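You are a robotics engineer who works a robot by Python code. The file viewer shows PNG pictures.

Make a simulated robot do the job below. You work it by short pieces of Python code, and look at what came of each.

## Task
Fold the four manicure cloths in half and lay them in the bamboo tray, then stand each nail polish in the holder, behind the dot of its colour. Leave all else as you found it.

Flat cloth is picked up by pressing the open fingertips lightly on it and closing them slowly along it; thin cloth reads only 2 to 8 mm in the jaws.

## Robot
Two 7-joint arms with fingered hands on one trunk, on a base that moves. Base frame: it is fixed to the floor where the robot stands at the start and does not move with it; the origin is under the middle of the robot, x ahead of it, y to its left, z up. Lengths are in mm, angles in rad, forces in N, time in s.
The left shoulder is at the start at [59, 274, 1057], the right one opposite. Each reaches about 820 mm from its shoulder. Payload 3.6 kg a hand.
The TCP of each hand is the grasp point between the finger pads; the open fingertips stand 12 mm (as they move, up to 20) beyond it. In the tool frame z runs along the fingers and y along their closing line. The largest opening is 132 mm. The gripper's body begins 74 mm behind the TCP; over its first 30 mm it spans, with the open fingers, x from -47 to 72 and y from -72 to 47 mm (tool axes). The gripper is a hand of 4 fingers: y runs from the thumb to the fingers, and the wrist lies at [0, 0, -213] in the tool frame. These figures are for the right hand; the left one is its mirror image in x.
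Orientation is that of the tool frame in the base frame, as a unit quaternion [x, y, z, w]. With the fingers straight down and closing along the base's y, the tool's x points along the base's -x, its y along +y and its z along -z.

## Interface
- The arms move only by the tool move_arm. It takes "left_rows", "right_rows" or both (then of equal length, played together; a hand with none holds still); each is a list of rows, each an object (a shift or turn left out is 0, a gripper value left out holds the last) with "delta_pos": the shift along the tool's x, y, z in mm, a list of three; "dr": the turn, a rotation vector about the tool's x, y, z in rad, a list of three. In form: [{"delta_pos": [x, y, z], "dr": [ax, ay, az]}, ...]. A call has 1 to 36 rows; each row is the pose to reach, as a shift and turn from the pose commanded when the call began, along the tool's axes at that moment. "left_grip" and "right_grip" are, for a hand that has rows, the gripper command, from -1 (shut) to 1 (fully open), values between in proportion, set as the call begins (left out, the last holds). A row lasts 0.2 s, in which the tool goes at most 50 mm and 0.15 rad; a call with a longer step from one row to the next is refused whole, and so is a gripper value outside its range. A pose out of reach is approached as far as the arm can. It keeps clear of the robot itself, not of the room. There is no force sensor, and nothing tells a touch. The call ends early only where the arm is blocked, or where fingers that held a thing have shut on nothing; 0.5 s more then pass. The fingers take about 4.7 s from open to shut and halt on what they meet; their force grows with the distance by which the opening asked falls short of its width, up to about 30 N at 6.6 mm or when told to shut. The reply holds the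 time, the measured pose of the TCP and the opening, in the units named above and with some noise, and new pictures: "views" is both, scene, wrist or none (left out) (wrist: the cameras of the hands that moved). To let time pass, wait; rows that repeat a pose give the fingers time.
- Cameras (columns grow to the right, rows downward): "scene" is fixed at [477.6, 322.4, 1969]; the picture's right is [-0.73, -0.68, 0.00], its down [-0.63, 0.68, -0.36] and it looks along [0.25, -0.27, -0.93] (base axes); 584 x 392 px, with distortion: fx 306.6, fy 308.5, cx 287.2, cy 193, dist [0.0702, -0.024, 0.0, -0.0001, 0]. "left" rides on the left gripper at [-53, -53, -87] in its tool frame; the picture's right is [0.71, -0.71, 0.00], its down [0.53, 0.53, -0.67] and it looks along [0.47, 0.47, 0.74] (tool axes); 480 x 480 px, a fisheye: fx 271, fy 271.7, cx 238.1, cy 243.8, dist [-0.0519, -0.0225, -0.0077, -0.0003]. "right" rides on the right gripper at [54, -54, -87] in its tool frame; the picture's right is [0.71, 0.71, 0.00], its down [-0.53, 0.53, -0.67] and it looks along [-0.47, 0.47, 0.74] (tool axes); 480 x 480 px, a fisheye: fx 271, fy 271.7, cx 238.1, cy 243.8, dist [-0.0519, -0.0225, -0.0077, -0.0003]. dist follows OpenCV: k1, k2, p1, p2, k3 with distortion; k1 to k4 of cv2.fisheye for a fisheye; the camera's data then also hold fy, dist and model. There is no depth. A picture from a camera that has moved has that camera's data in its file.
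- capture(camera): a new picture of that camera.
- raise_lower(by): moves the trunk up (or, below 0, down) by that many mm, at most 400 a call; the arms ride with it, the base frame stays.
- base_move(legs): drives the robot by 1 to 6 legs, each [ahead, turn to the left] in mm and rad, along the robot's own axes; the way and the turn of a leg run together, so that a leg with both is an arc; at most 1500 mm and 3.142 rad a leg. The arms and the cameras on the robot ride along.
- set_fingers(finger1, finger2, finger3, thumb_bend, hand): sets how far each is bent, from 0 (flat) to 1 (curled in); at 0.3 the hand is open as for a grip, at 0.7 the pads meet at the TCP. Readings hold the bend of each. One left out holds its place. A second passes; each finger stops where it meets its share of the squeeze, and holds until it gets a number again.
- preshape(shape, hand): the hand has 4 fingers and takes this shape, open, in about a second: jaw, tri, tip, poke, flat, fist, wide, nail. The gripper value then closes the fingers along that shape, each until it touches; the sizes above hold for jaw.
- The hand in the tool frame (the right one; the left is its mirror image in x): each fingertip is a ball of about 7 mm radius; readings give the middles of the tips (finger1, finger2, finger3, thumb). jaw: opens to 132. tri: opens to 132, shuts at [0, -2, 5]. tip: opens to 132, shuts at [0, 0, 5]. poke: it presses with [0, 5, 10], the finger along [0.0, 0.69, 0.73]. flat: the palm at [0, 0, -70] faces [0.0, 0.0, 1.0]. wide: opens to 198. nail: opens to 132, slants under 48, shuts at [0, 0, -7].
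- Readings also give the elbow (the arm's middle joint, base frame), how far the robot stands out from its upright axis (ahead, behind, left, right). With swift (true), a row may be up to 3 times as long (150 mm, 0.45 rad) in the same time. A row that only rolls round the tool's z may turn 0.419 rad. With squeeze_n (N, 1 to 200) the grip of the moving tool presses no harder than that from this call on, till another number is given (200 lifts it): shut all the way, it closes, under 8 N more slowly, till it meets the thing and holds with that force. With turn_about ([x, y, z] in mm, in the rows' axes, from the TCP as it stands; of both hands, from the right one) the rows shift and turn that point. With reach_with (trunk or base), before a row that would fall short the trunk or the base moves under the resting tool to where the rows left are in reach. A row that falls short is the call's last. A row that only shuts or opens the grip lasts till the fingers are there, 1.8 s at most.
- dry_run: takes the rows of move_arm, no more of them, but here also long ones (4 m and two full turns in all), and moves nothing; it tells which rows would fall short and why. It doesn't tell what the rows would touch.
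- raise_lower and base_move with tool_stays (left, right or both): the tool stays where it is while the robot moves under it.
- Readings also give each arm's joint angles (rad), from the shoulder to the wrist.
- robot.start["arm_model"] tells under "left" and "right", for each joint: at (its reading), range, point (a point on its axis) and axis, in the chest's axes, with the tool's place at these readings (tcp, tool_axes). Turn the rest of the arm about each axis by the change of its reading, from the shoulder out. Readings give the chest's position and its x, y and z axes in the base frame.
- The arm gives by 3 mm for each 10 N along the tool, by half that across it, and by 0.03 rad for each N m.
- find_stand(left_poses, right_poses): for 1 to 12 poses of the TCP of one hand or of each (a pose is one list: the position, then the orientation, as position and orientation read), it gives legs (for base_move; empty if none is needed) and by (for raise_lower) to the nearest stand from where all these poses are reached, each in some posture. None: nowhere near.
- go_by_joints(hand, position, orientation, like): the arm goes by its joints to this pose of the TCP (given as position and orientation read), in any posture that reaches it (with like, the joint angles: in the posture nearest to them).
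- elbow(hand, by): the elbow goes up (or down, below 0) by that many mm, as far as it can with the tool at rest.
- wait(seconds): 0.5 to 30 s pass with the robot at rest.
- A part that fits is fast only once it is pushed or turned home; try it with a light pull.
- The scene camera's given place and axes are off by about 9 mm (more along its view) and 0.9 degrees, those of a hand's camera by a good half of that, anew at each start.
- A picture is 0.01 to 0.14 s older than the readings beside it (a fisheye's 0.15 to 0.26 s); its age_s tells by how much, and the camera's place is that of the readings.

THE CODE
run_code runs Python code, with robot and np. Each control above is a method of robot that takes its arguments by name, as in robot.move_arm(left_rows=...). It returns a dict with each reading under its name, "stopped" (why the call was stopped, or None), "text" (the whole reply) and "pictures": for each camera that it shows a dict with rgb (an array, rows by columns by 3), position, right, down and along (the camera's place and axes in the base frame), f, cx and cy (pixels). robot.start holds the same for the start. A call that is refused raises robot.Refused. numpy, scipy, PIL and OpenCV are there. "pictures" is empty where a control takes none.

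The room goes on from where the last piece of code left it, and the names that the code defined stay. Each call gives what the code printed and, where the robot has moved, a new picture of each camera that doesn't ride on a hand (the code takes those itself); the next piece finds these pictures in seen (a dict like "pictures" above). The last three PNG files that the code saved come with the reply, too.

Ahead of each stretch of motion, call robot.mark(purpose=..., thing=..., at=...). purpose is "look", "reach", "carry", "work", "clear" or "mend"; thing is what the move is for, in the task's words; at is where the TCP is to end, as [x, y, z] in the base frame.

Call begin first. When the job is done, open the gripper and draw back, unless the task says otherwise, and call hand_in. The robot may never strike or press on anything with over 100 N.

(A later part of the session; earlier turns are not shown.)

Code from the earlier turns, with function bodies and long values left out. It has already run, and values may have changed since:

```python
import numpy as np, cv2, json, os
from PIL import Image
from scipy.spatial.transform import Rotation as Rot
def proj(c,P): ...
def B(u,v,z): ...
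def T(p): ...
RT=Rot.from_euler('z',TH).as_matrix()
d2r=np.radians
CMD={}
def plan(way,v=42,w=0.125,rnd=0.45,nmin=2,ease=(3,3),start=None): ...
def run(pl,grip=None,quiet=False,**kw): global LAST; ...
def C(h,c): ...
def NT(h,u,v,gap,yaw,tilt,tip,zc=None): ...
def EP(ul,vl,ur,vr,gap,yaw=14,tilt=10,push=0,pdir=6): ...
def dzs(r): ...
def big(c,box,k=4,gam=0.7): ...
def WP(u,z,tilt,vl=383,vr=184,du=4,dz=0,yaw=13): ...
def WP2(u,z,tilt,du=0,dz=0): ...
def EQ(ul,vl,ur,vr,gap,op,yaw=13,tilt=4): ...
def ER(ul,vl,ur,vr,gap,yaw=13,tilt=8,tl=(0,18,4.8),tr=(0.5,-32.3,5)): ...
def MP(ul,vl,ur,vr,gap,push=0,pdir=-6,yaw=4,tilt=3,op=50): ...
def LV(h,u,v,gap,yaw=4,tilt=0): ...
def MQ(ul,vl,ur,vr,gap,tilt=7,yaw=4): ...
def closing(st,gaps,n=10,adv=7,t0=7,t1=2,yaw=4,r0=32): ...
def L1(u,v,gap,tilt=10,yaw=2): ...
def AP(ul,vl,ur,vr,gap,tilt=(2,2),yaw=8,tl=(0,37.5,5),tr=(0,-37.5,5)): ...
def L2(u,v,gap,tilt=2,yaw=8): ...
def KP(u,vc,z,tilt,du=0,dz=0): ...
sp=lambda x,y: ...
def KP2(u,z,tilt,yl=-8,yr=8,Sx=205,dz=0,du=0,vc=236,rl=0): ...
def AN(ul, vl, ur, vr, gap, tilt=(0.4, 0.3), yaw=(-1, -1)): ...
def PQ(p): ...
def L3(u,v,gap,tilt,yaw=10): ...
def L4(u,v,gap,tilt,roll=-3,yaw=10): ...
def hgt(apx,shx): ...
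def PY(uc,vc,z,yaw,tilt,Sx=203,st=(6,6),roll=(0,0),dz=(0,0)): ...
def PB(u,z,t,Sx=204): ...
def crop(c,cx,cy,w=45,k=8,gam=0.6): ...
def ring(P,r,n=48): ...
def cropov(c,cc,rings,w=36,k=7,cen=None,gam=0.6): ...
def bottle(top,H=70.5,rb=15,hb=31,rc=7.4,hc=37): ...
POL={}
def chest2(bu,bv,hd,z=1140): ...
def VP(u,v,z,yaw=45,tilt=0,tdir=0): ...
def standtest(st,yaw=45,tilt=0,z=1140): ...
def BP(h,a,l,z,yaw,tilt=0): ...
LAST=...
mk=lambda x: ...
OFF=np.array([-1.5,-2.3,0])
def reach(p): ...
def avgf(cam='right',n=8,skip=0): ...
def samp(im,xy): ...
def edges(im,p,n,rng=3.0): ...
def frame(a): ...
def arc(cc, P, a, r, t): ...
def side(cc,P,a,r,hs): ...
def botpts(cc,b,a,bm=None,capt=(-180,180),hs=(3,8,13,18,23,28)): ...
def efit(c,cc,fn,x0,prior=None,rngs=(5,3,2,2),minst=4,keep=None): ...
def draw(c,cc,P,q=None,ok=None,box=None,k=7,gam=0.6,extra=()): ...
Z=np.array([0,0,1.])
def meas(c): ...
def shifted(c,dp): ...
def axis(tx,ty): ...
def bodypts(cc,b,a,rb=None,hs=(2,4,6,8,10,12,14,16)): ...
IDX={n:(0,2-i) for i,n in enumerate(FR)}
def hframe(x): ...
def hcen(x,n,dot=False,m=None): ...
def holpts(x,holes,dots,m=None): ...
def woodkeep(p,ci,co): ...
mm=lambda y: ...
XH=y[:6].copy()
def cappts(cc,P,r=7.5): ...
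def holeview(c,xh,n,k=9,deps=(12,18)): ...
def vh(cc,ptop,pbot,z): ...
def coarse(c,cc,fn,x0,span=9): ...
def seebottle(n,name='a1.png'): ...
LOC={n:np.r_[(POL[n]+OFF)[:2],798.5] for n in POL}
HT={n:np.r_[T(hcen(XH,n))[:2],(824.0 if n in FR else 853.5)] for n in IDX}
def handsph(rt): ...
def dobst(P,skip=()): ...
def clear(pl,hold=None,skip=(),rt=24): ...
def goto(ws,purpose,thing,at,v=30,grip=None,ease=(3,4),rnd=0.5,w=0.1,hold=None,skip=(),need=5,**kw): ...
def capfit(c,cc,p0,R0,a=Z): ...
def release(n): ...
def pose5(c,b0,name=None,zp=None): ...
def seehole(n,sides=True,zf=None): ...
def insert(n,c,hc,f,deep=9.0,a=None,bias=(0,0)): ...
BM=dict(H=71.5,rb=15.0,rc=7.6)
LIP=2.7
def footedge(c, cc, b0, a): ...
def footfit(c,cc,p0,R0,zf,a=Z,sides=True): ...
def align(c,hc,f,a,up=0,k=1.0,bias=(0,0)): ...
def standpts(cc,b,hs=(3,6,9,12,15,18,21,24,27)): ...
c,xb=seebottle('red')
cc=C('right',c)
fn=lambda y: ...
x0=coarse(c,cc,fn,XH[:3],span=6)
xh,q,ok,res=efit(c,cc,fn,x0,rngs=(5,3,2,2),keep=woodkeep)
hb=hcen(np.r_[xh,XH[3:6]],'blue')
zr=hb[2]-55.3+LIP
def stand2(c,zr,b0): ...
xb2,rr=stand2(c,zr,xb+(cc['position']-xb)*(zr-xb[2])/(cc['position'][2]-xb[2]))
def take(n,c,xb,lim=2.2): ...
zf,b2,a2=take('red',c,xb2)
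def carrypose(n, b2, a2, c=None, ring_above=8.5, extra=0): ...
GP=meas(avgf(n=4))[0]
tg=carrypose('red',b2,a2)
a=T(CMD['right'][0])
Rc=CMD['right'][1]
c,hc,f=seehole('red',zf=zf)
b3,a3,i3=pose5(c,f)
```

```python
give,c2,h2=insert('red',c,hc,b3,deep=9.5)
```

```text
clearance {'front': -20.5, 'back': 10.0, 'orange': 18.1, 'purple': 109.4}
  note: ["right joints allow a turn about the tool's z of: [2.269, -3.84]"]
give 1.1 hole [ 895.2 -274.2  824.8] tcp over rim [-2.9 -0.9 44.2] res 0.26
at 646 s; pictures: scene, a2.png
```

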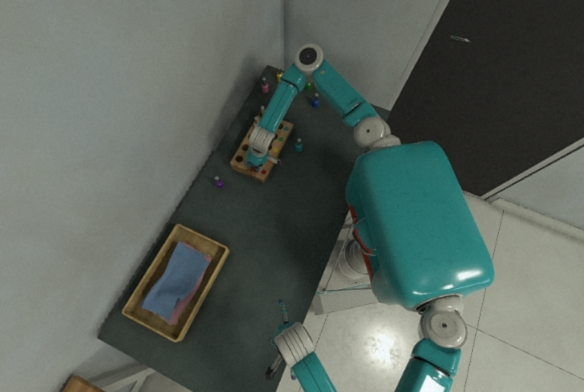

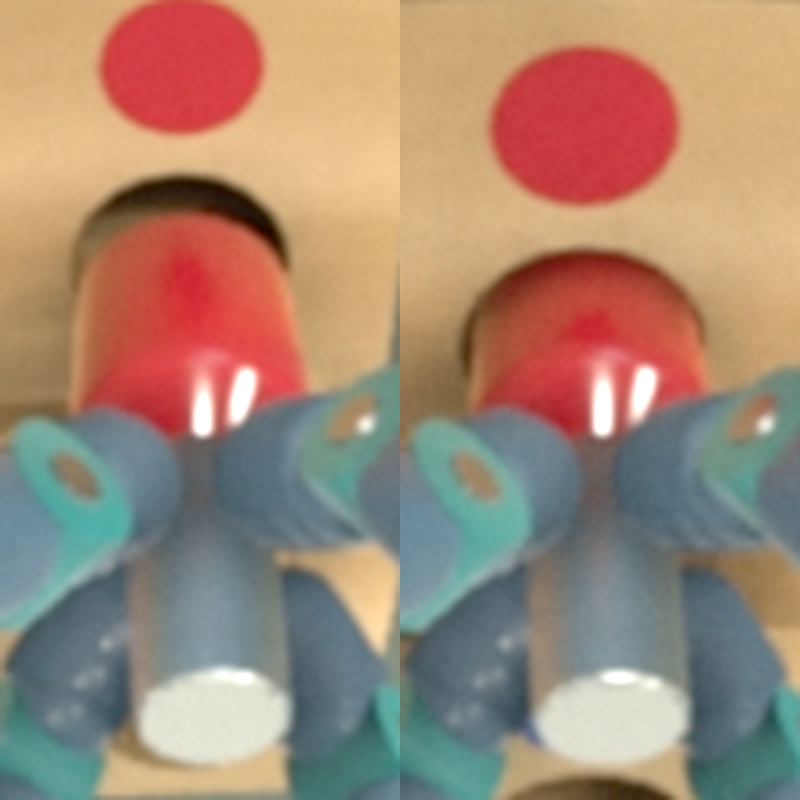

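```python
release('red')
a=T(CMD['right'][0]);Rc=CMD['right'][1];b_=POL['purple']+OFF
goto([(B(a[0],a[1],918),Rc),VP(950,-215,930,45,4),VP(b_[0]-3,b_[1]-3,916),VP(b_[0],b_[1],898)],'reach','purple nail polish',B(b_[0],b_[1],864),v=24,need=3)
c,xb=seebottle('purple')
```

```text
note: ["right joints allow a turn about the tool's z of: [2.269, -3.84]"]
clearance {'red': 5.8, 'back': 11.1, 'orange': 18.0, 'purple': 19.0}
dry 12 ok
  note: ["right joints allow a turn about the tool's z of: [2.618, -3.142]"]
t 650.0 None w 33.0 {'left': -0.2, 'right': -1.3} elb [ 838.3 -394.2 1141.1]
purple foot [1003.6 -156.5  798.7] res 0.33 57 tcp [1003.5 -155.2  896.7] off [  0.   -1.3 -98. ]
at 650 s; pictures: scene, a1.png
```

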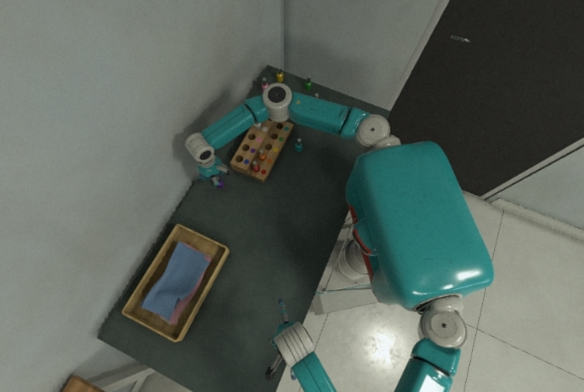

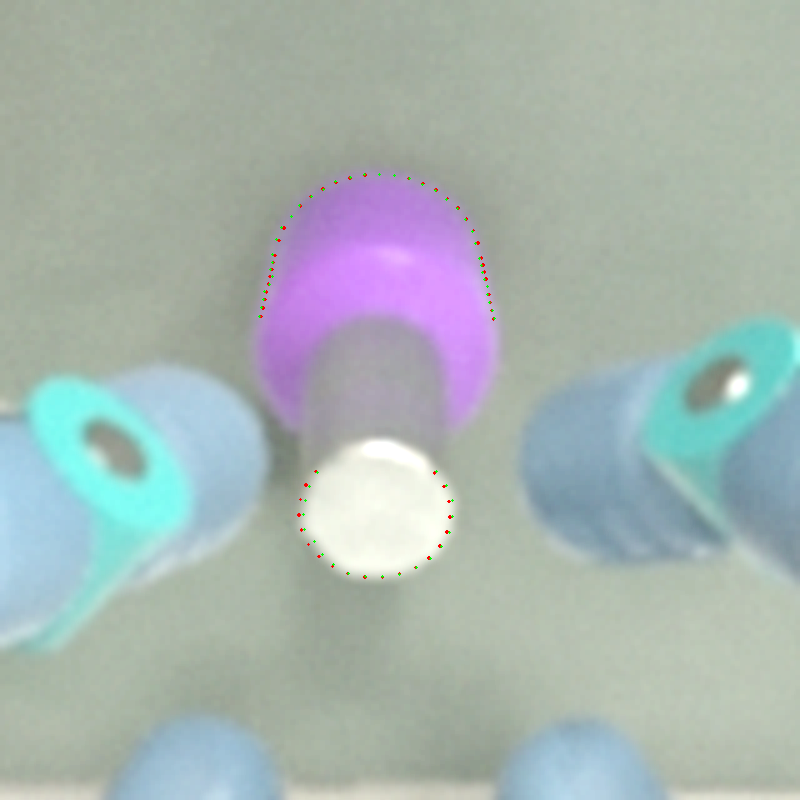

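```python
def clear(pl,hold=None,skip=(),rt=24):
    S=handsph(14.5 if hold else rt);best={}
    ps=[CMD['right']]+pl['right']
    for (pa,Ra),(pb,Rb) in zip(ps[:-1],ps[1:]):
        for f in(0.33,0.66,1):
            p=pa+(pb-pa)*f;P=(p+S[:,:3]@Rb.T)@RT;rad=S[:,3]
            if hold:
                t=np.linspace(0,6.28,12,endpoint=False);g=p@RT;E=np.vstack([g+np.c_[15*np.cos(t),15*np.sin(t),0*t-HANG+z_] for z_ in(0,16,33)]);P=np.vstack([P,E]);rad=np.r_[rad,np.zeros(len(E))]
            for n,d in dobst(P,tuple(skip)+((hold,) if hold else ())).items():
                if n not in skip: best[n]=min(best.get(n,1e9),float((d-rad).min()))
    o={n:round(d,1) for n,d in sorted(best.items(),key=lambda kv:kv[1])[:4]};print('clearance',o);return min(best.values())
def capfit(c,cc,p0,R0,a=Z,h=13.5):
    g=p0+R0@np.array([0,0,5.]);t0=g+a*h
    fn=lambda y:arc(cc,t0+np.r_[y,0],a,7.5,d2r(np.linspace(20,340,24)))
    y0=coarse(c,cc,lambda y:fn(y[:2]),[0,0],span=5);y,q,ok,res=efit(c,cc,fn,y0,rngs=(2,2))
    return t0+np.r_[y,0],fn(y)[0],res.mean()
def seehole(n,zf,sides=True):
    c=avgf(n=10,skip=3);cc=C('right',c);p0,R0=meas(c);t,k=IDX[n]
    free=[m for m in IDX if np.linalg.norm(LOC[m][:2]-HT[m][:2])>10 and abs(IDX[m][1]-k)<=3];dots=[m for m in IDX if abs(IDX[m][1]-k)<=3]
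    fn=lambda y:holpts(np.r_[y[:4],XH[4:6]],free,dots)
    x0=coarse(c,cc,lambda y:holpts(np.r_[y[:4],XH[4:6]],[m for m in free if IDX[m][0]==t],[m for m in dots if IDX[m][0]<=t]),XH[:4]+[0,0,0,0],span=6)
    xh,q,ok,res=efit(c,cc,fn,x0,rngs=(4,3,2,2),keep=woodkeep);hc=hcen(np.r_[xh,XH[4:6]],n)
    top,Pc,ec=capfit(c,cc,p0,R0,h=BM['H']-zf+5);ct=T(top-p0)
    print(n,'hole',T(hc),'res',round(res.mean(),2),ok.sum(),'cap',ct,round(ec,2))
    f,P,qb,okb,e=footfit(c,cc,p0,R0,zf,sides=sides);a=(top-f)/np.linalg.norm(top-f)
    print('  foot-tcp',T(f-p0),'res',round(e,2),okb.sum(),'lean',np.degrees(T(a)[:2]).round(1),'axis at tips',(R0.T@(f+a*(zf-5)-p0)).round(1),'to go',T(hc-f))
    A=draw(c,cc,fn(xh)[0],q,ok,(0,0,480,300),2);Bi=draw(c,cc,np.vstack([P,Pc]),qb,okb,(190,85,290,275),5,extra=[proj(cc,ring(hc,16.17,40))])
    im=Image.new('RGB',(1460,950));im.paste(A,(0,0));im.paste(Bi,(960,0));im.save('a1.png');return c,hc,f,a
zf,b2,a2=take('purple',c,xb);HANG=zf+LIP;GP=meas(avgf(n=4))[0]
tg=carrypose('purple',b2,a2);print(T(tg[0]))
a=T(CMD['right'][0]);Rc=CMD['right'][1]
goto([(B(a[0],a[1],915),Rc),(B(985,-245,950),tg[1]),(tg[0]+Z*24,tg[1]),tg],'carry','purple nail polish',tg[0]-Z*19,hold='purple',v=24,need=4)
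c,hc,f,ax=seehole('purple',zf)
```

```text
note: ["right joints allow a turn about the tool's z of: [2.618, -3.142]"]
before closing: foot-tcp [ -0.2  -0.8 -66.5] axis in tool [-0.5 -0.7  5. ] 0.36
  note: ["right joints allow a turn about the tool's z of: [2.618, -3.142]"]
grip 8.0 [[12.7, 0.1, 4.7], [0.3, 13.6, 6.1], [-12.2, 0.3, 5.3], [-0.4, -11.5, 6.3]] {'left': -0.2, 'right': -0.7}
Traceback (most recent call last):
  File "code303", line 29, in <module>
    zf,b2,a2=take('purple',c,xb);HANG=zf+LIP;GP=meas(avgf(n=4))[0]
             ~~~~^^^^^^^^^^^^^^^
  File "code299", line 14, in take
    assert 9<r['right_gripper_width']<17
           ^^^^^^^^^^^^^^^^^^^^^^^^^^^^^
AssertionError
at 653 s; pictures: scene, a2.png
```

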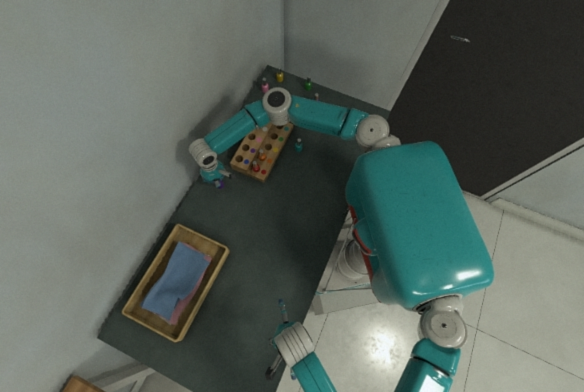

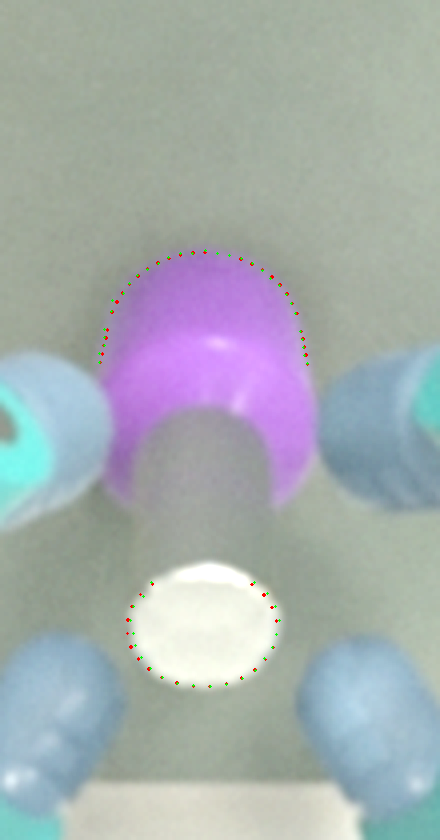

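```python
def take(n,c,xb,lim=2.2):
    p0,R0=meas(c);g=xb+Z*58.5
    tg=shifted(c,g-(p0+R0@np.array([0,0.3,5])))
    r=run(plan({'right':[(tg[0]+Z*22,tg[1]),tg]},v=14,w=0.1,ease=(1,2)),quiet=True)
    c1=avgf(n=8,skip=3);p1,R1=meas(c1);cc=C('right',c1)
    def fn(b):
        A=[arc(cc,b+Z*BM['H'],Z,7.45,d2r(np.linspace(40,320,22))),arc(cc,b,Z,BM['rb'],d2r(np.linspace(-70,70,21))),side(cc,b,Z,BM['rb'],(3,6,9,12,15))]
        return np.vstack([x[0] for x in A]),np.vstack([x[1] for x in A])
    b1,q,ok,res=efit(c1,cc,fn,xb,rngs=(6,4,3,2,2),prior=lambda y:[(y[2]-xb[2])*0.2],minst=3)
    off=R1.T@(b1+Z*((p1+5*R1[:,2])[2]-b1[2])-p1);print('before closing: foot-tcp',T(b1-p1),'axis in tool',off,round(res.mean(),2))
    i1=draw(c1,cc,fn(b1)[0],q,ok,(185,70,295,280),4);i1.save('a2.png')
    assert np.hypot(off[0],off[1])<lim
    r=run({'right':[CMD['right']]},grip=-1,squeeze_n=8,quiet=True);print('grip',r['right_gripper_width'],r['right_fingertips'],dzs(r))
    t=np.array(r['right_fingertips']);assert 22<t[0,0]-t[2,0]<31 and 22<t[1,1]-t[3,1]<31
    c2=avgf(n=8,skip=3);b2,a2,i2=pose5(c2,b1+Z*1.5)
    Image.fromarray(np.hstack([np.array(i1),np.array(i2)])).save('a2.png');return (meas(c2)[0]-b2)[2],b2,a2
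c2=avgf(n=10,skip=2);GP=meas(c2)[0];b2,a2,i2=pose5(c2,GP-Z*64+B(-0.2,-0.6,0));i2.save('a2.png');zf=(GP-b2)[2];HANG=zf+LIP
assert 55<zf<69 and a2[2]>0.995
tg=carrypose('purple',b2,a2);print(T(tg[0]))
a=T(CMD['right'][0]);Rc=CMD['right'][1]
goto([(B(a[0],a[1],915),Rc),(B(985,-245,952),tg[1]),(tg[0]+Z*24,tg[1]),tg],'carry','purple nail polish',tg[0]-Z*19,hold='purple',v=24,need=4)
c,hc,f,ax=seehole('purple',zf)
```

```text
foot-tcp [  0.4  -0.3 -61.3] lean deg [1.2 1.6] res 0.18 grasp pt [-0.2  2.1  4.4]
[ 968.3 -333.4  924.2]
clearance {'back': 6.7, 'orange': 45.8, 'wall': 47.5, 'front': 50.5}
dry 13 ok
  note: ["right joints allow a turn about the tool's z of: [2.793, -3.142]"]
t 655.6 None w 8.0 {'left': -0.1, 'right': -1.11} elb [ 790.7 -565.9 1186. ]
purple hole [ 968.5 -331.1  850.1] res 0.21 275 cap [ 1.6  1.5 10.2] 0.27
  foot-tcp [  1.1   1.7 -61.3] res 0.29 35 lean [ 0.4 -0.1] axis at tips [-0.   2.   5.1] to go [ -0.9  -0.5 -11.6]
at 656 s; pictures: scene, a2.png, a1.png
```

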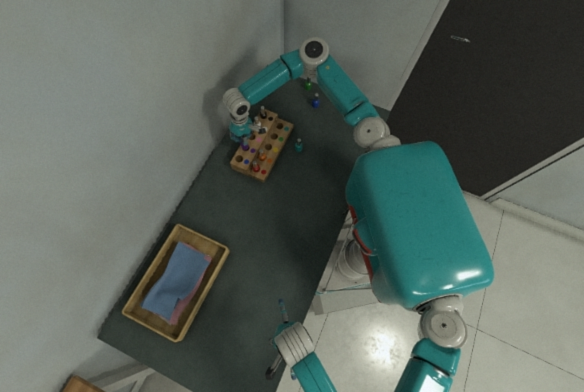

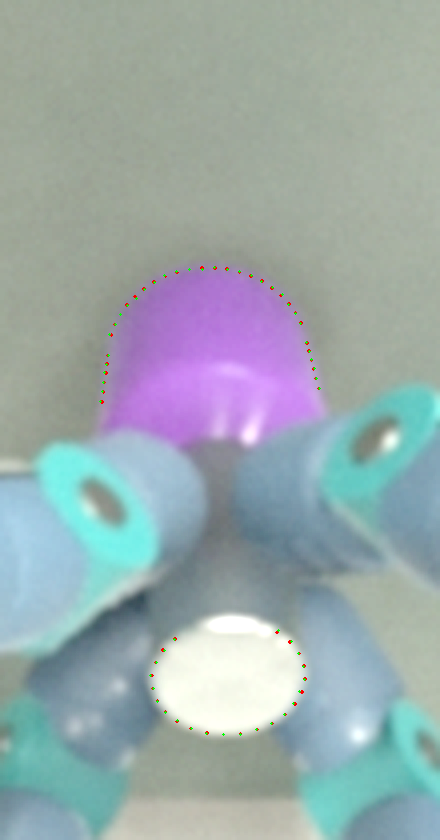

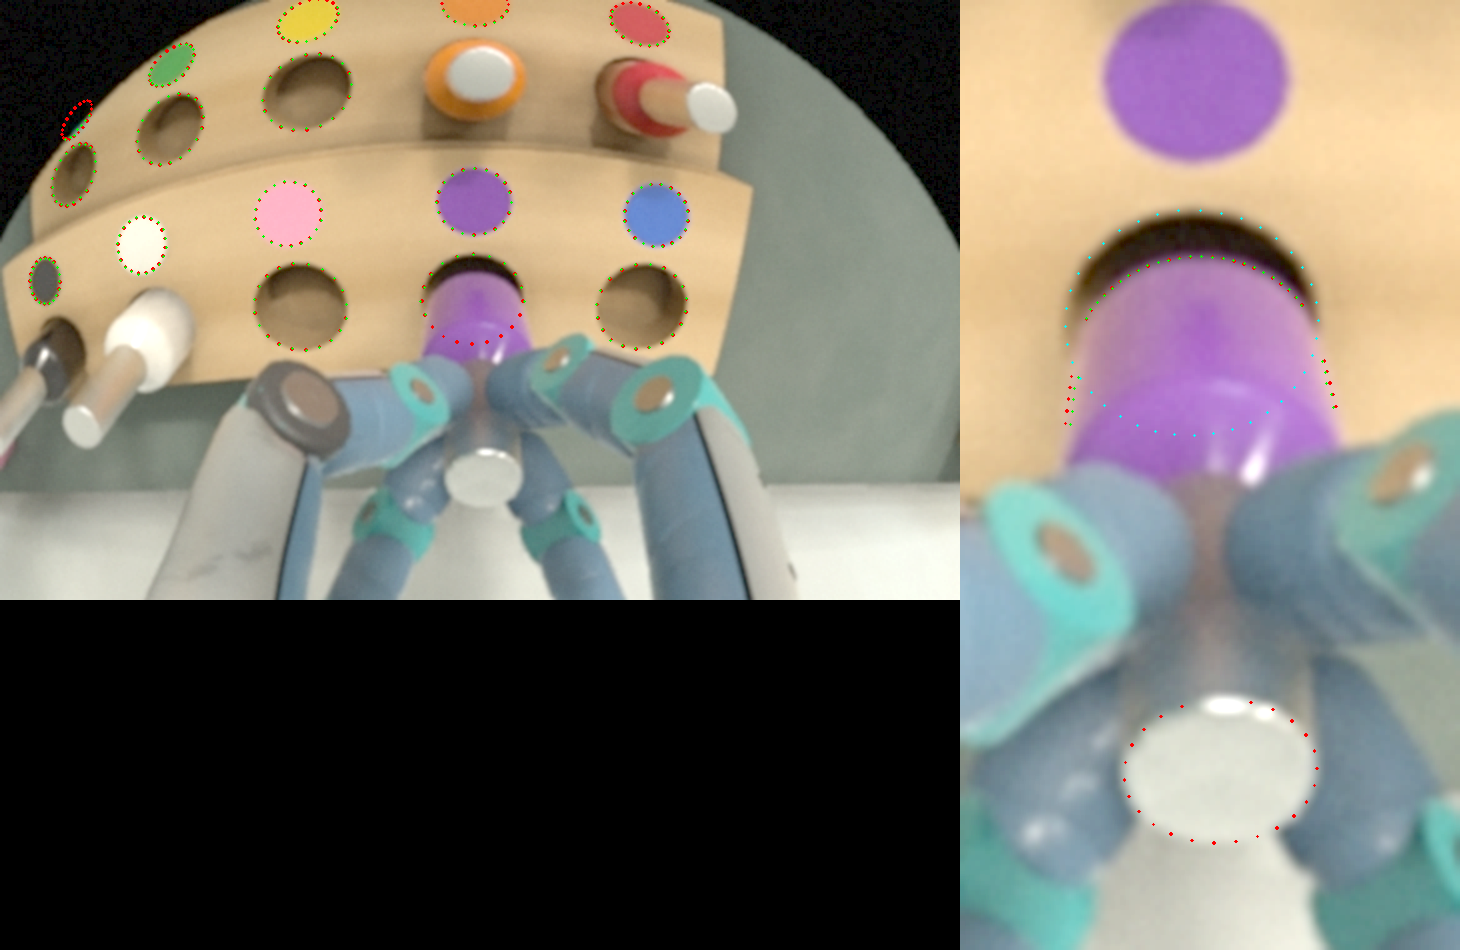

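```python
give,c2,h2=insert('purple',c,hc,f,deep=9.3,bias=(0.1,0))
```

```text
clearance {'orange': 43.6, 'red': 54.6, 'white': 66.5, 'wall': 86.5}
  note: ["right joints allow a turn about the tool's z of: [2.793, -3.142]"]
give 0.2 hole [ 968.5 -330.5  852.5] tcp over rim [-1.2 -1.3 49.8] res 0.2
at 657 s; pictures: scene, a2.png
```

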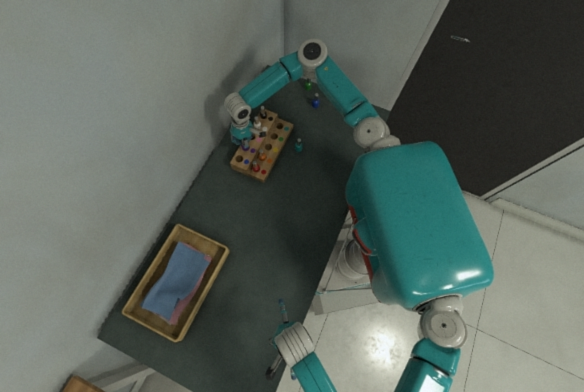

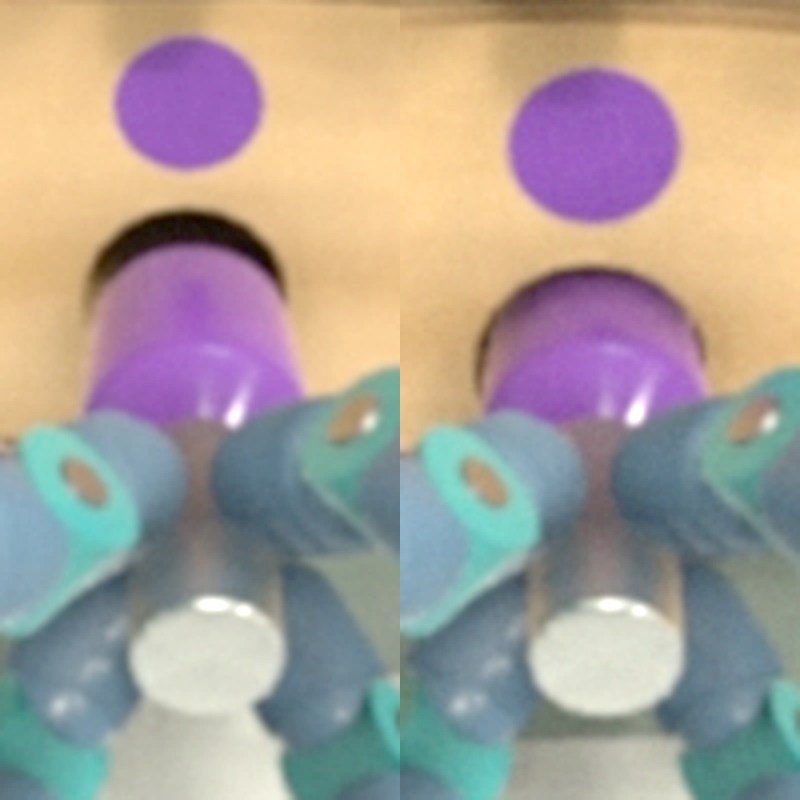

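```python
release('purple')
a=T(CMD['right'][0]);Rc=CMD['right'][1];b_=POL['pink']+OFF+[-2,0,0]
goto([(B(a[0],a[1],950),Rc),VP(1003,-500,958,45,3),VP(b_[0]-3,b_[1]+6,925,45,5),VP(b_[0]-1,b_[1],898,45,5)],'reach','pink nail polish',B(b_[0],b_[1],864),v=30,need=3)
c,xb=seebottle('pink')
```

```text
note: ["right joints allow a turn about the tool's z of: [2.793, -3.142]"]
clearance {'purple': 5.1, 'pink': 19.1, 'wall': 21.8, 'black': 26.8}
dry 16 ok
  note: ["right joints allow a turn about the tool's z of: [3.84, -2.094]"]
t 661.7 None w 33.9 {'left': -0.1, 'right': -1.0} elb [ 744.  -623.5 1193.1]
pink foot [1037.9 -661.7  798. ] res 0.38 57 tcp [1038.8 -658.2  896.8] off [ -0.9  -3.4 -98.7]
at 662 s; pictures: scene, a1.png
```

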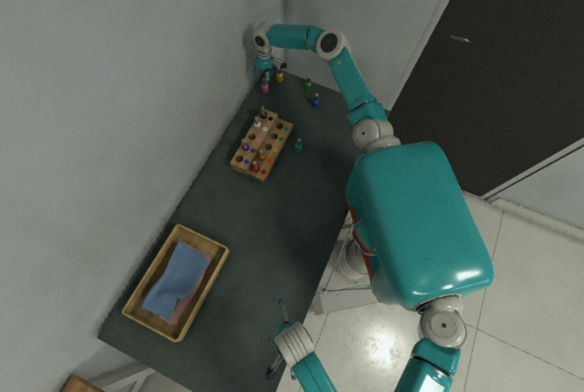

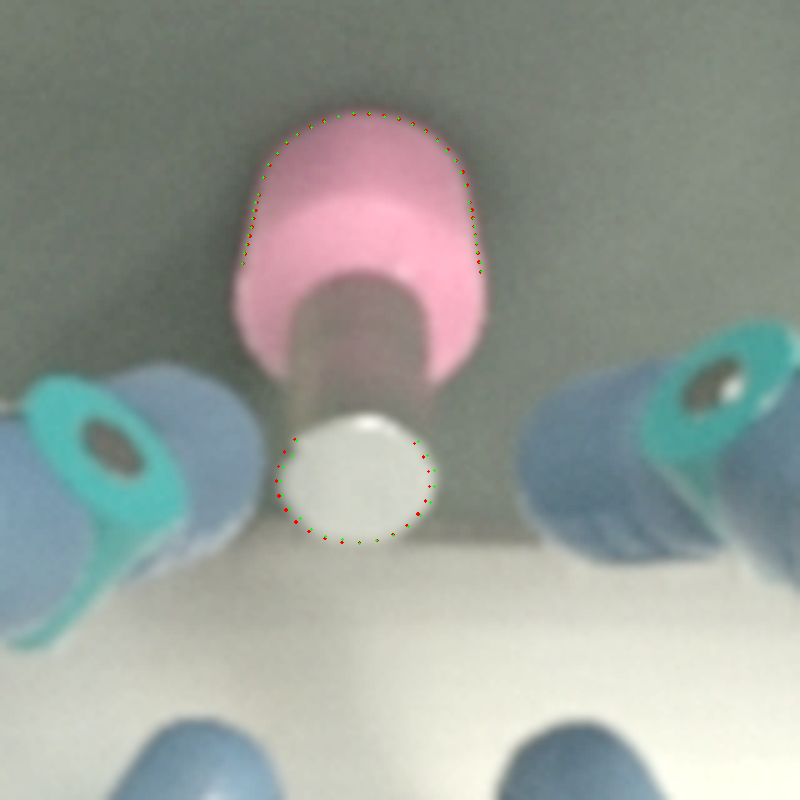

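```python
zf,b2,a2=take('pink',c,xb);HANG=zf+LIP;GP=meas(avgf(n=4))[0]
assert 54<zf<69 and a2[2]>0.995
tg=carrypose('pink',b2,a2,extra=-1);print(T(tg[0]))
a=T(CMD['right'][0]);Rc=CMD['right'][1]
goto([(B(a[0],a[1],925),Rc),(B(1022,-430,962),tg[1]),(tg[0]+Z*32,tg[1]),tg],'carry','pink nail polish',tg[0]-Z*19,hold='pink',v=28,need=3.5,rnd=0.45)
c,hc,f,ax=seehole('pink',zf)
```

```text
note: ["right joints allow a turn about the tool's z of: [3.84, -2.094]"]
before closing: foot-tcp [  0.6   1.8 -60.3] axis in tool [1.2 1.4 5. ] 0.57
  note: ["right joints allow a turn about the tool's z of: [3.84, -2.094]"]
grip 9.0 [[12.9, 0.0, 6.3], [0.4, 12.9, 6.0], [-12.0, 0.2, 4.9], [0.1, -10.9, 5.9]] {'left': -0.1, 'right': -0.72}
foot-tcp [  0.2   1.  -58.5] lean deg [0.7 0. ] res 0.16 grasp pt [0.2 1.3 1.6]
[ 968.7 -390.   920.4]
clearance {'back': 5.7, 'white': 19.2, 'wall': 28.1, 'black': 29.2}
dry 16 ok
  note: ["right joints allow a turn about the tool's z of: [2.793, -3.142]"]
t 668.3 None w 9.0 {'left': -0.1, 'right': -0.77} elb [ 761.6 -599.7 1209. ]
pink hole [ 968.4 -387.1  851.3] res 0.22 233 cap [ 0.7  1.5 13. ] 0.43
  foot-tcp [  1.8   0.4 -58.5] res 0.12 35 lean [-0.9  0.9] axis at tips [0.5 1.2 5.1] to go [-2.2  0.7 -9.7]
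at 668 s; pictures: scene, a2.png, a1.png
```

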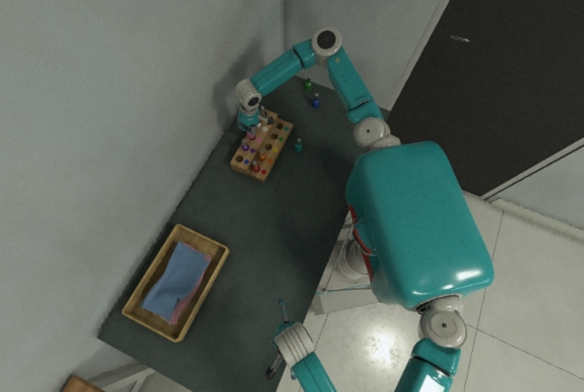

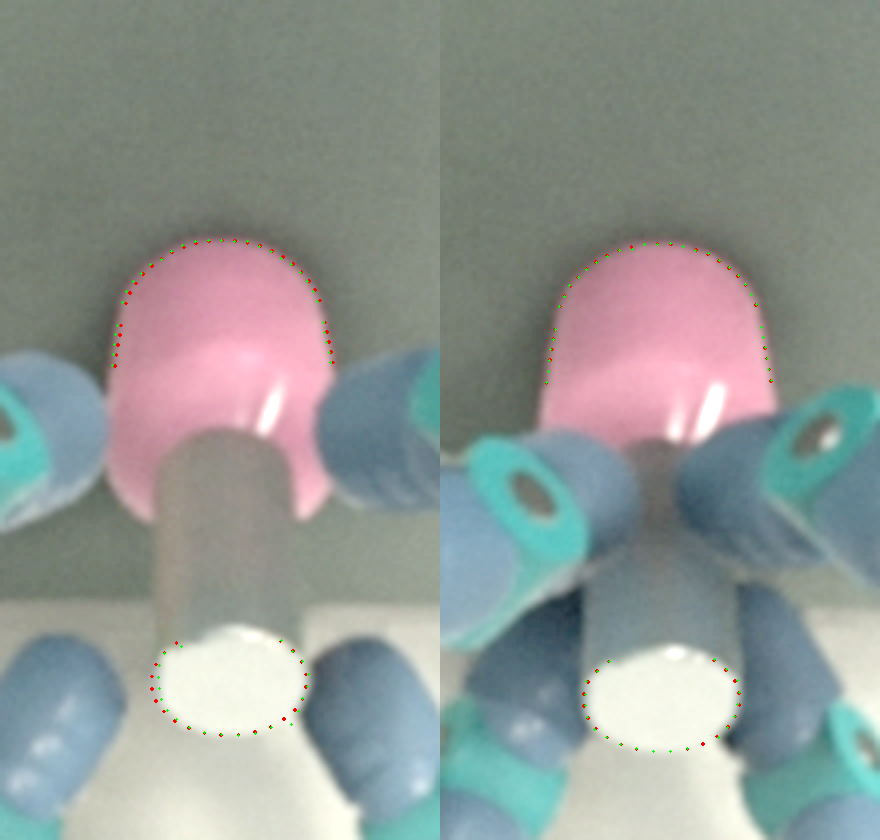

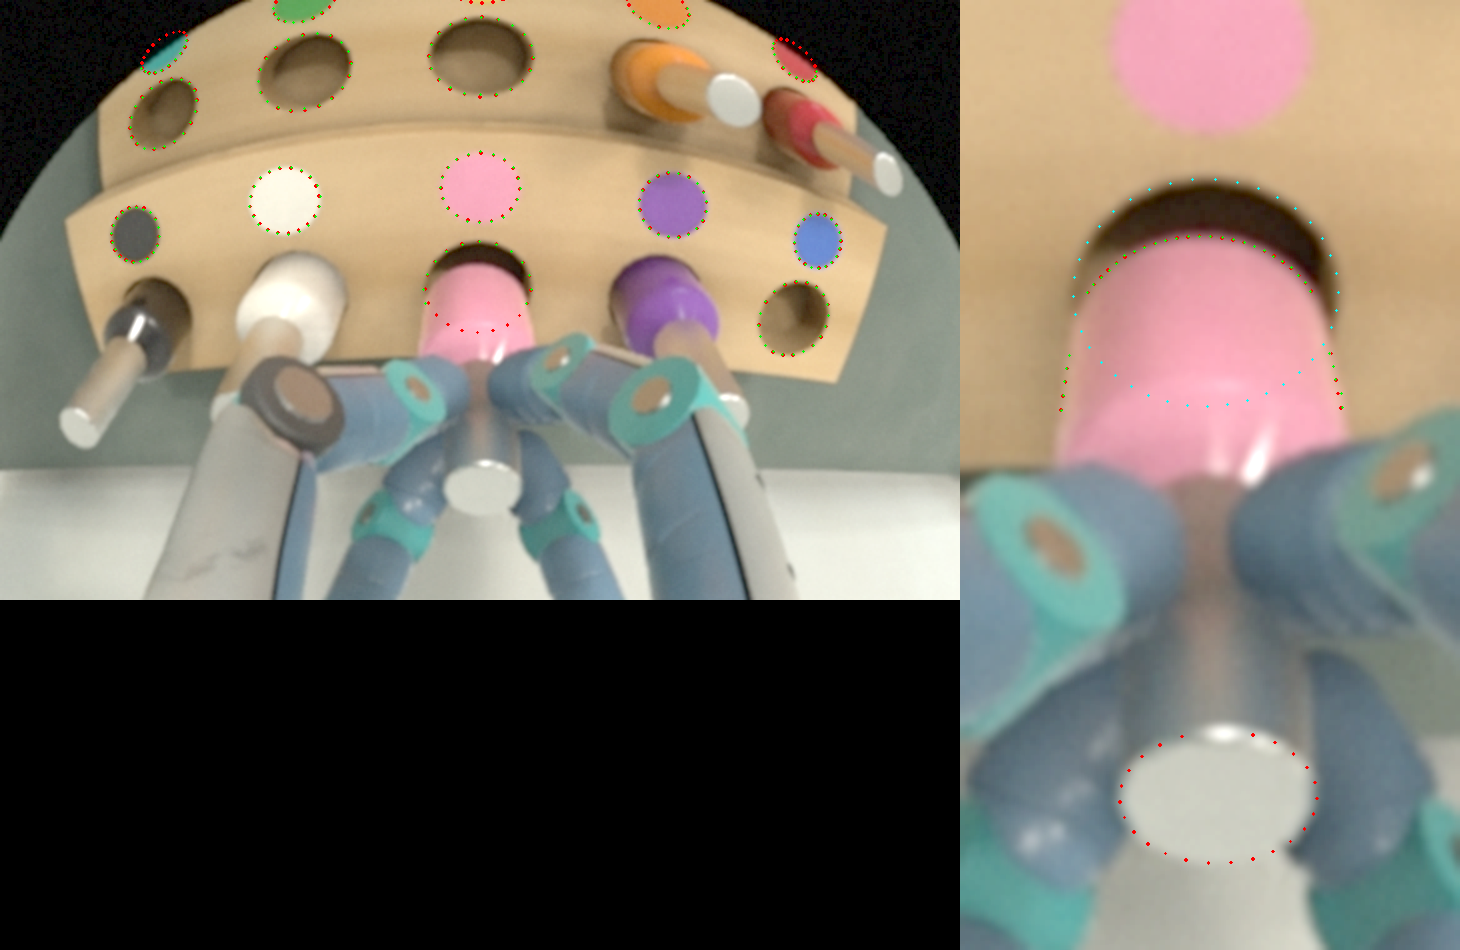

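```python
def insert(n,c,hc,f,deep=9.5,bias=(0,0)):
    d=hc-f;g=-d[2];d[2]=0;d=d+B(bias[0],bias[1],0)
    z0=dzs(LAST)['right'];pc,Rc=CMD['right']
    zs=[max(g-8,0.5),g-4.5,g+0.5,g+6,g+deep]
    pl={'right':[(pc+d-Z*z_,Rc) for z_ in zs]}
    assert clear(pl,n,('front','back'))>5
    r=run(pl,quiet=True)
    give=dzs(r)['right']-z0
    c2=avgf(n=6,skip=3);cc=C('right',c2);p0,R0=meas(c2);t,k=IDX[n]
    free=[m for m in IDX if np.linalg.norm(LOC[m][:2]-HT[m][:2])>10 and abs(IDX[m][1]-k)<=3 and m!=n];dots=[m for m in IDX if abs(IDX[m][1]-k)<=3]
    xh0=XH[:4]+np.r_[hc-hcen(XH,n),0]
    xh,q,ok,res=efit(c2,cc,lambda y:holpts(np.r_[y[:4],XH[4:6]],free,dots),xh0,rngs=(5,3,2,2),keep=woodkeep);h2=hcen(np.r_[xh,XH[4:6]],n)
    print('give',round(give,1),'foot-hole',T(p0+f-meas(c)[0]-h2),'res',round(res.mean(),2))
    Image.fromarray(np.hstack([big(c,(190,75,290,275),4,0.7),big(c2,(190,75,290,275),4,0.7)])).save('a2.png');return give,c2,h2
give,c2,h2=insert('pink',c,hc,f,deep=9.7)
```

```text
clearance {'white': 20.7, 'purple': 23.3, 'orange': 47.6, 'black': 67.8}
  note: ["right joints allow a turn about the tool's z of: [2.793, -3.142]"]
give 12.0 foot-hole [-2.5  0.6  0.9] res 0.22
at 670 s; pictures: scene, a2.png
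```

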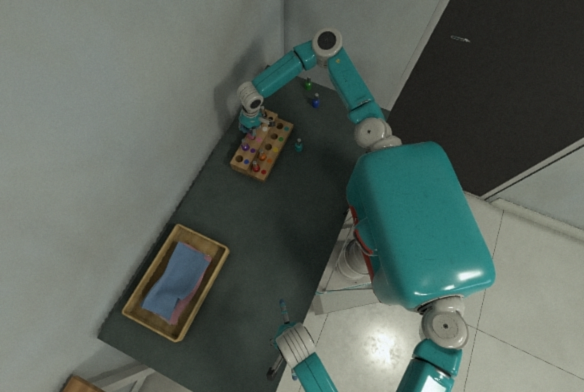

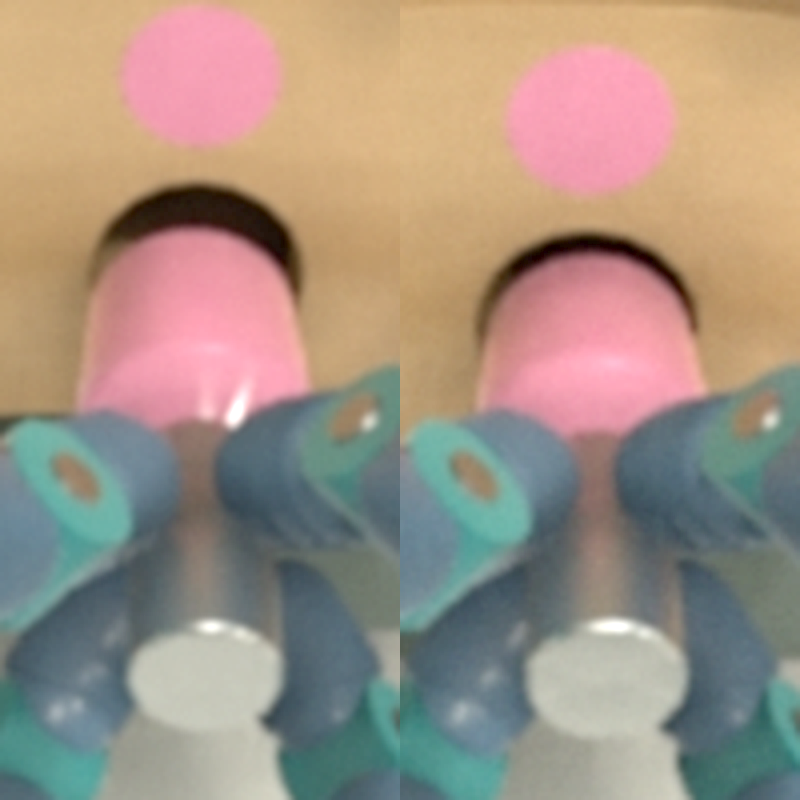

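```python
cc2=C('right',c2);p2,R2=meas(c2);f2=footfit(c2,cc2,p2,R2,zf-1)[0];print('caught at',T(f2-h2))
robot.mark(purpose='mend',thing='pink nail polish',at=(CMD['right'][0]+Z*14).tolist())
r=run(plan({'right':[shifted(c,Z*14.5)]},v=7,w=0.1,ease=(1,1)),quiet=True);print(dzs(r),r['right_fingertips'],r['right_gripper_width'])
c,hc,f,ax=seehole('pink',zf)
b3,a3,i3=pose5(c,f);print('to go',T(hc-b3))
```

```text
caught at [1.5 0.5 1.9]
  note: ["right joints allow a turn about the tool's z of: [2.793, -3.142]"]
{'left': -0.1, 'right': -0.63} [[13.6, -0.4, 5.2], [0.2, 12.8, 4.8], [-12.2, 0.2, 4.4], [-0.1, -10.3, 4.8]] 10.6
pink hole [ 968.5 -387.   852.7] res 0.23 234 cap [ 1.4  1.2 13. ] 0.6
  foot-tcp [  3.9   0.8 -58.5] res 0.11 35 lean [-2.   0.4] axis at tips [-0.3  1.8  5.2] to go [-1.8 -0.2 -3.2]
foot-tcp [  3.8   0.7 -57.5] lean deg [-3.   0.4] res 0.16 grasp pt [0.3 1.2 0.7]
to go [-1.7 -0.1 -4.2]
at 671 s; pictures: scene, a1.png
```

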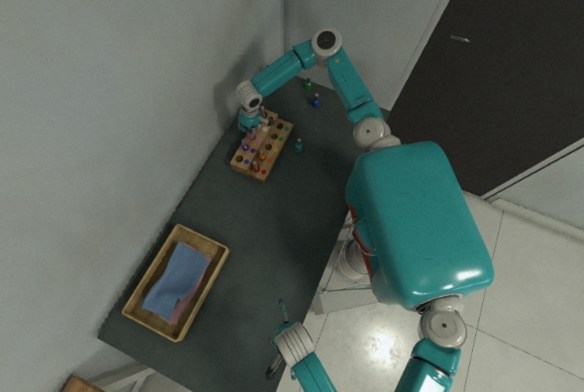

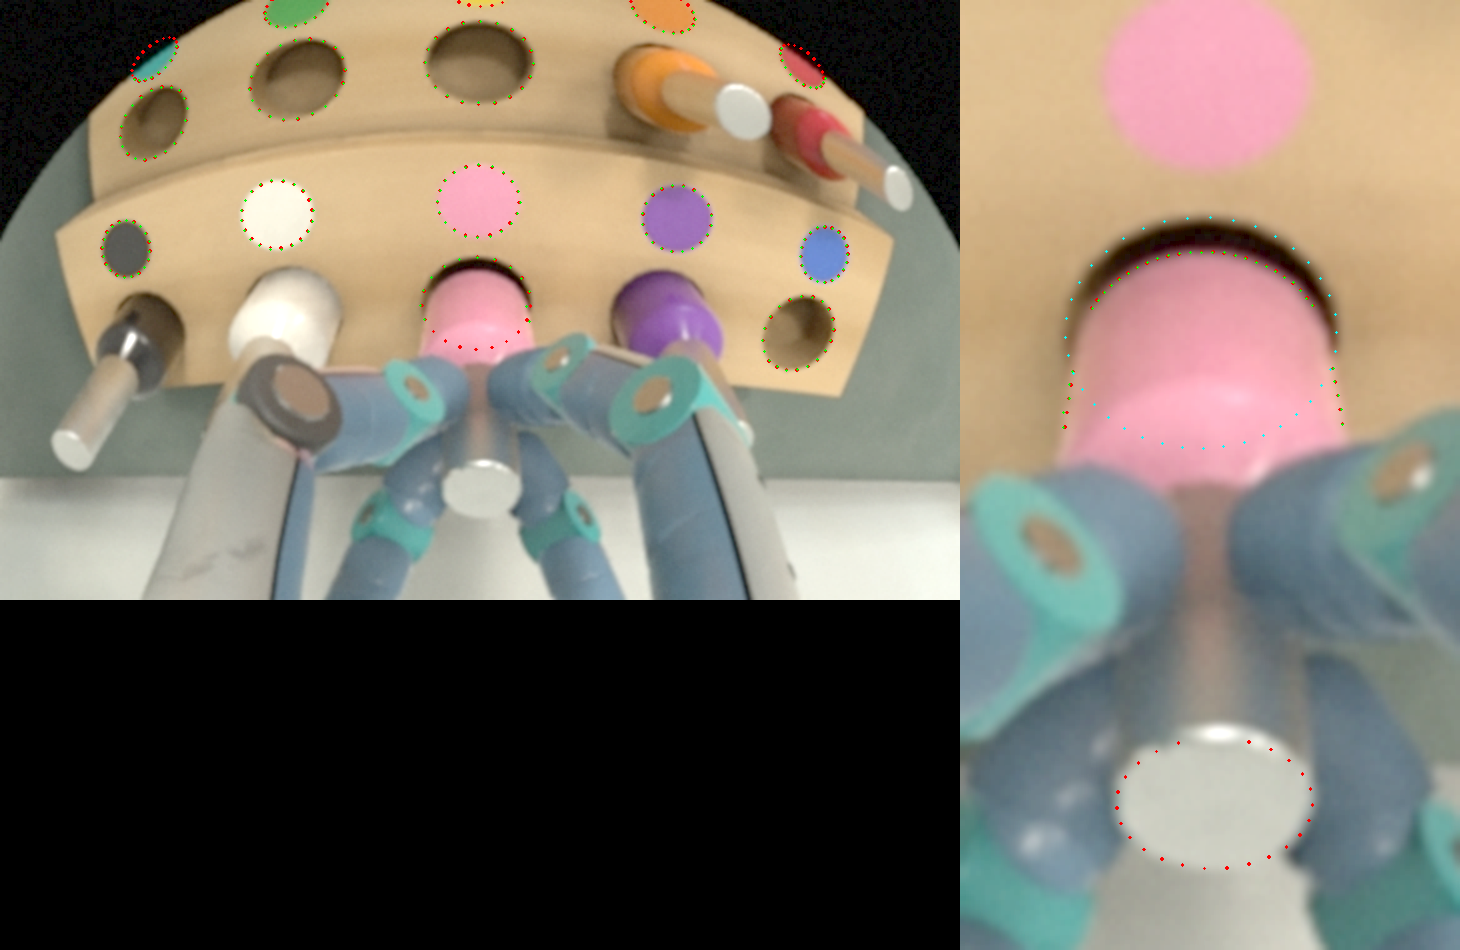

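```python
r=align(c,hc,b3,a3,up=0.8,k=0.9,bias=(-0.6,0));print(dzs(r))
c,hc,f,ax=seehole('pink',58.3)
```

```text
note: ["right joints allow a turn about the tool's z of: [2.793, -3.142]"]
{'left': -0.2, 'right': -0.74}
pink hole [ 966.9 -387.4  854.8] res 0.53 245 cap [ 0.2  1.3 13.2] 0.4
  foot-tcp [  1.9   0.8 -58.3] res 0.1 35 lean [-1.4  0.4] axis at tips [0.6 1.1 5. ] to go [-2.  -0.  -2.5]
at 671 s; pictures: scene, a1.png
```

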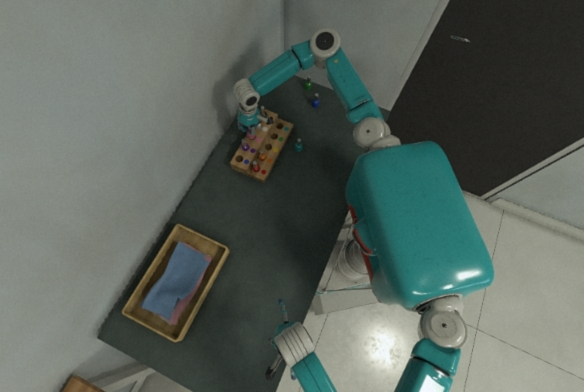

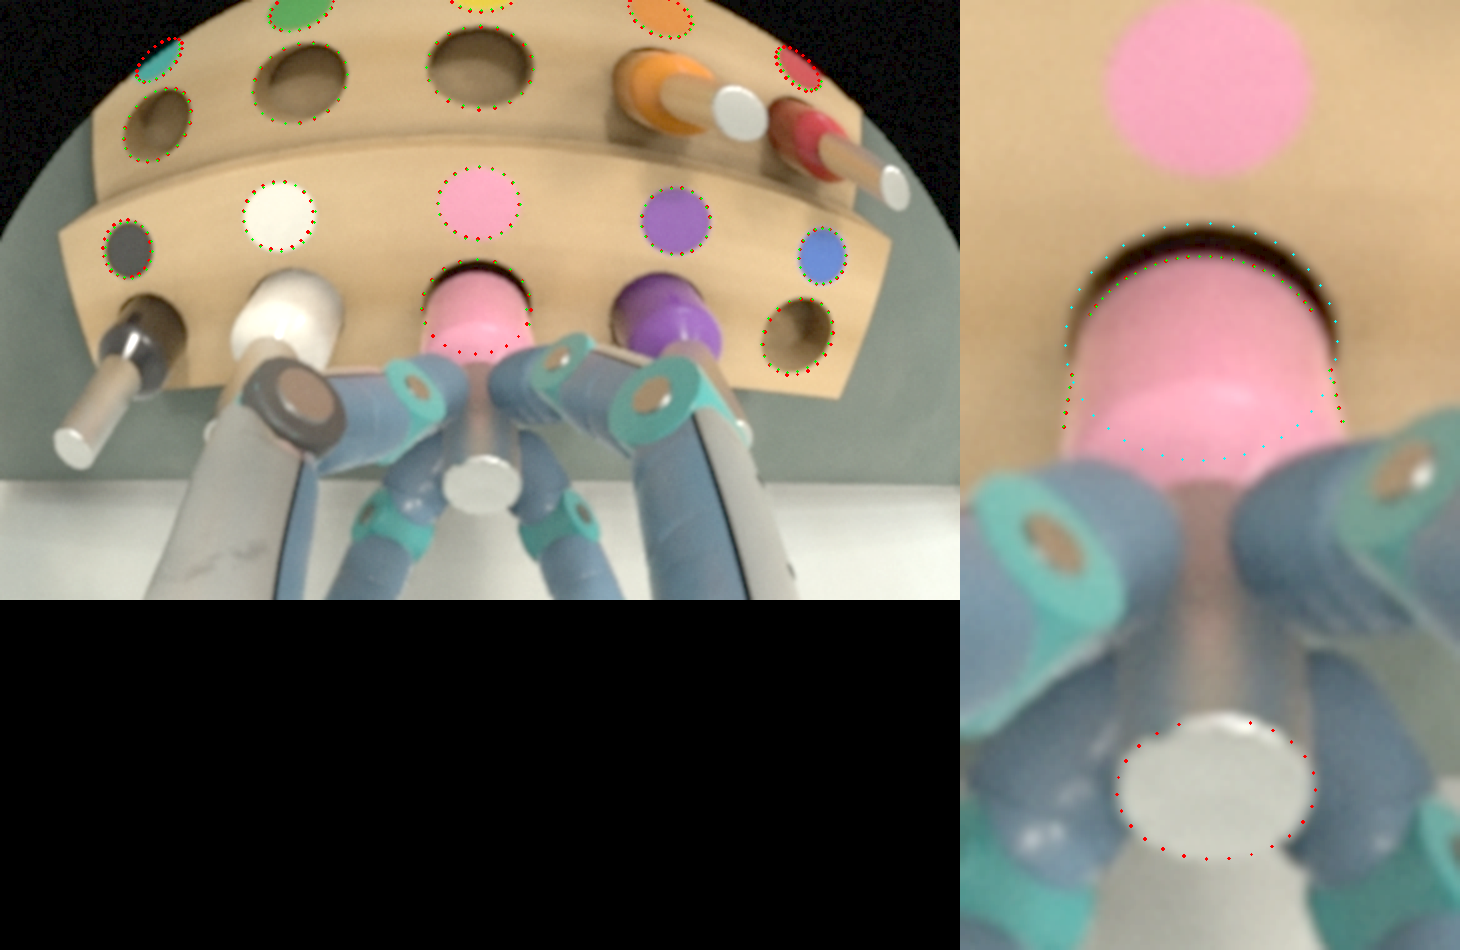

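```python
def holdfit(c,n,x0=None):
    cc=C('right',c);t,k=IDX[n]
    free=[m for m in IDX if np.linalg.norm(LOC[m][:2]-HT[m][:2])>10 and abs(IDX[m][1]-k)<=3];dots=[m for m in IDX if abs(IDX[m][1]-k)<=3]
    if x0 is None:
        x0=coarse(c,cc,lambda y:holpts(np.r_[y[:4],XH[4:6]],[m for m in free if IDX[m][0]==t],[m for m in dots if IDX[m][0]<=t]),XH[:4],span=6)
    xh,q,ok,res=efit(c,cc,lambda y:holpts(np.r_[y[:4],XH[4:6]],free,dots),x0[:4],rngs=(5,3),keep=woodkeep)
    fn=lambda y:holpts(y,free,dots)
    xh,q,ok,res=efit(c,cc,fn,np.r_[xh,XH[4:6]],rngs=(3,2,2),keep=woodkeep,prior=lambda y:(y[4:6]-XH[4:6])*15)
    return xh,fn(xh)[0],q,ok,res.mean()
def seehole(n,zf,sides=True,c=None):
    c=c or avgf(n=10,skip=3);cc=C('right',c);p0,R0=meas(c)
    xh,PH,q,ok,e=holdfit(c,n);hc=hcen(xh,n);up=hframe(xh)[1][:,2]
    top,Pc,ec=capfit(c,cc,p0,R0,h=BM['H']-zf+5);ct=T(top-p0)
    print(n,'hole',T(hc),'tilt',np.degrees(T(up)[:2]).round(2),'res',round(e,2),ok.sum(),'cap',ct,round(ec,2))
    f,P,qb,okb,e=footfit(c,cc,p0,R0,zf,sides=sides);a=(top-f)/np.linalg.norm(top-f);g=(f-hc)@up;hc=f-g*Z+(hc+g*up-f)
    a=a-up+Z;a/=np.linalg.norm(a)
    print('  foot-tcp',T(f-p0),'res',round(e,2),okb.sum(),'lean',np.degrees(T(a)[:2]).round(1),'axis at tips',(R0.T@(f+(top-f)*(zf-5)/BM['H']-p0)).round(1),'to go',T(hc-f))
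    A=draw(c,cc,PH,q,ok,(0,0,480,300),2);Bi=draw(c,cc,np.vstack([P,Pc]),qb,okb,(190,85,290,275),5,extra=[proj(cc,holpts(xh,[n],[])[0])])
    im=Image.new('RGB',(1460,950));im.paste(A,(0,0));im.paste(Bi,(960,0));im.save('a1.png');return c,hc,f,a
c,hc,f,ax=seehole('pink',58.3)
for nm,c_ in(('purple',None),):pass
xh=holdfit(c2,'pink')[0];print('caught: tilt',np.degrees(T(hframe(xh)[1][:,2])[:2]),T(f2-hcen(xh,'pink')))
```

```text
pink hole [ 967.4 -387.1  852.9] tilt [2.1 0.1] res 0.2 243 cap [ 0.2  1.2 13.2] 0.37
  foot-tcp [  1.9   0.9 -58.3] res 0.11 35 lean [-3.5  0.2] axis at tips [0.5 1.  5. ] to go [-1.3  0.3 -4.4]
caught: tilt [0.4 0.3] [1.4 0.4 2.1]
at 671 s; pictures: a1.png
```

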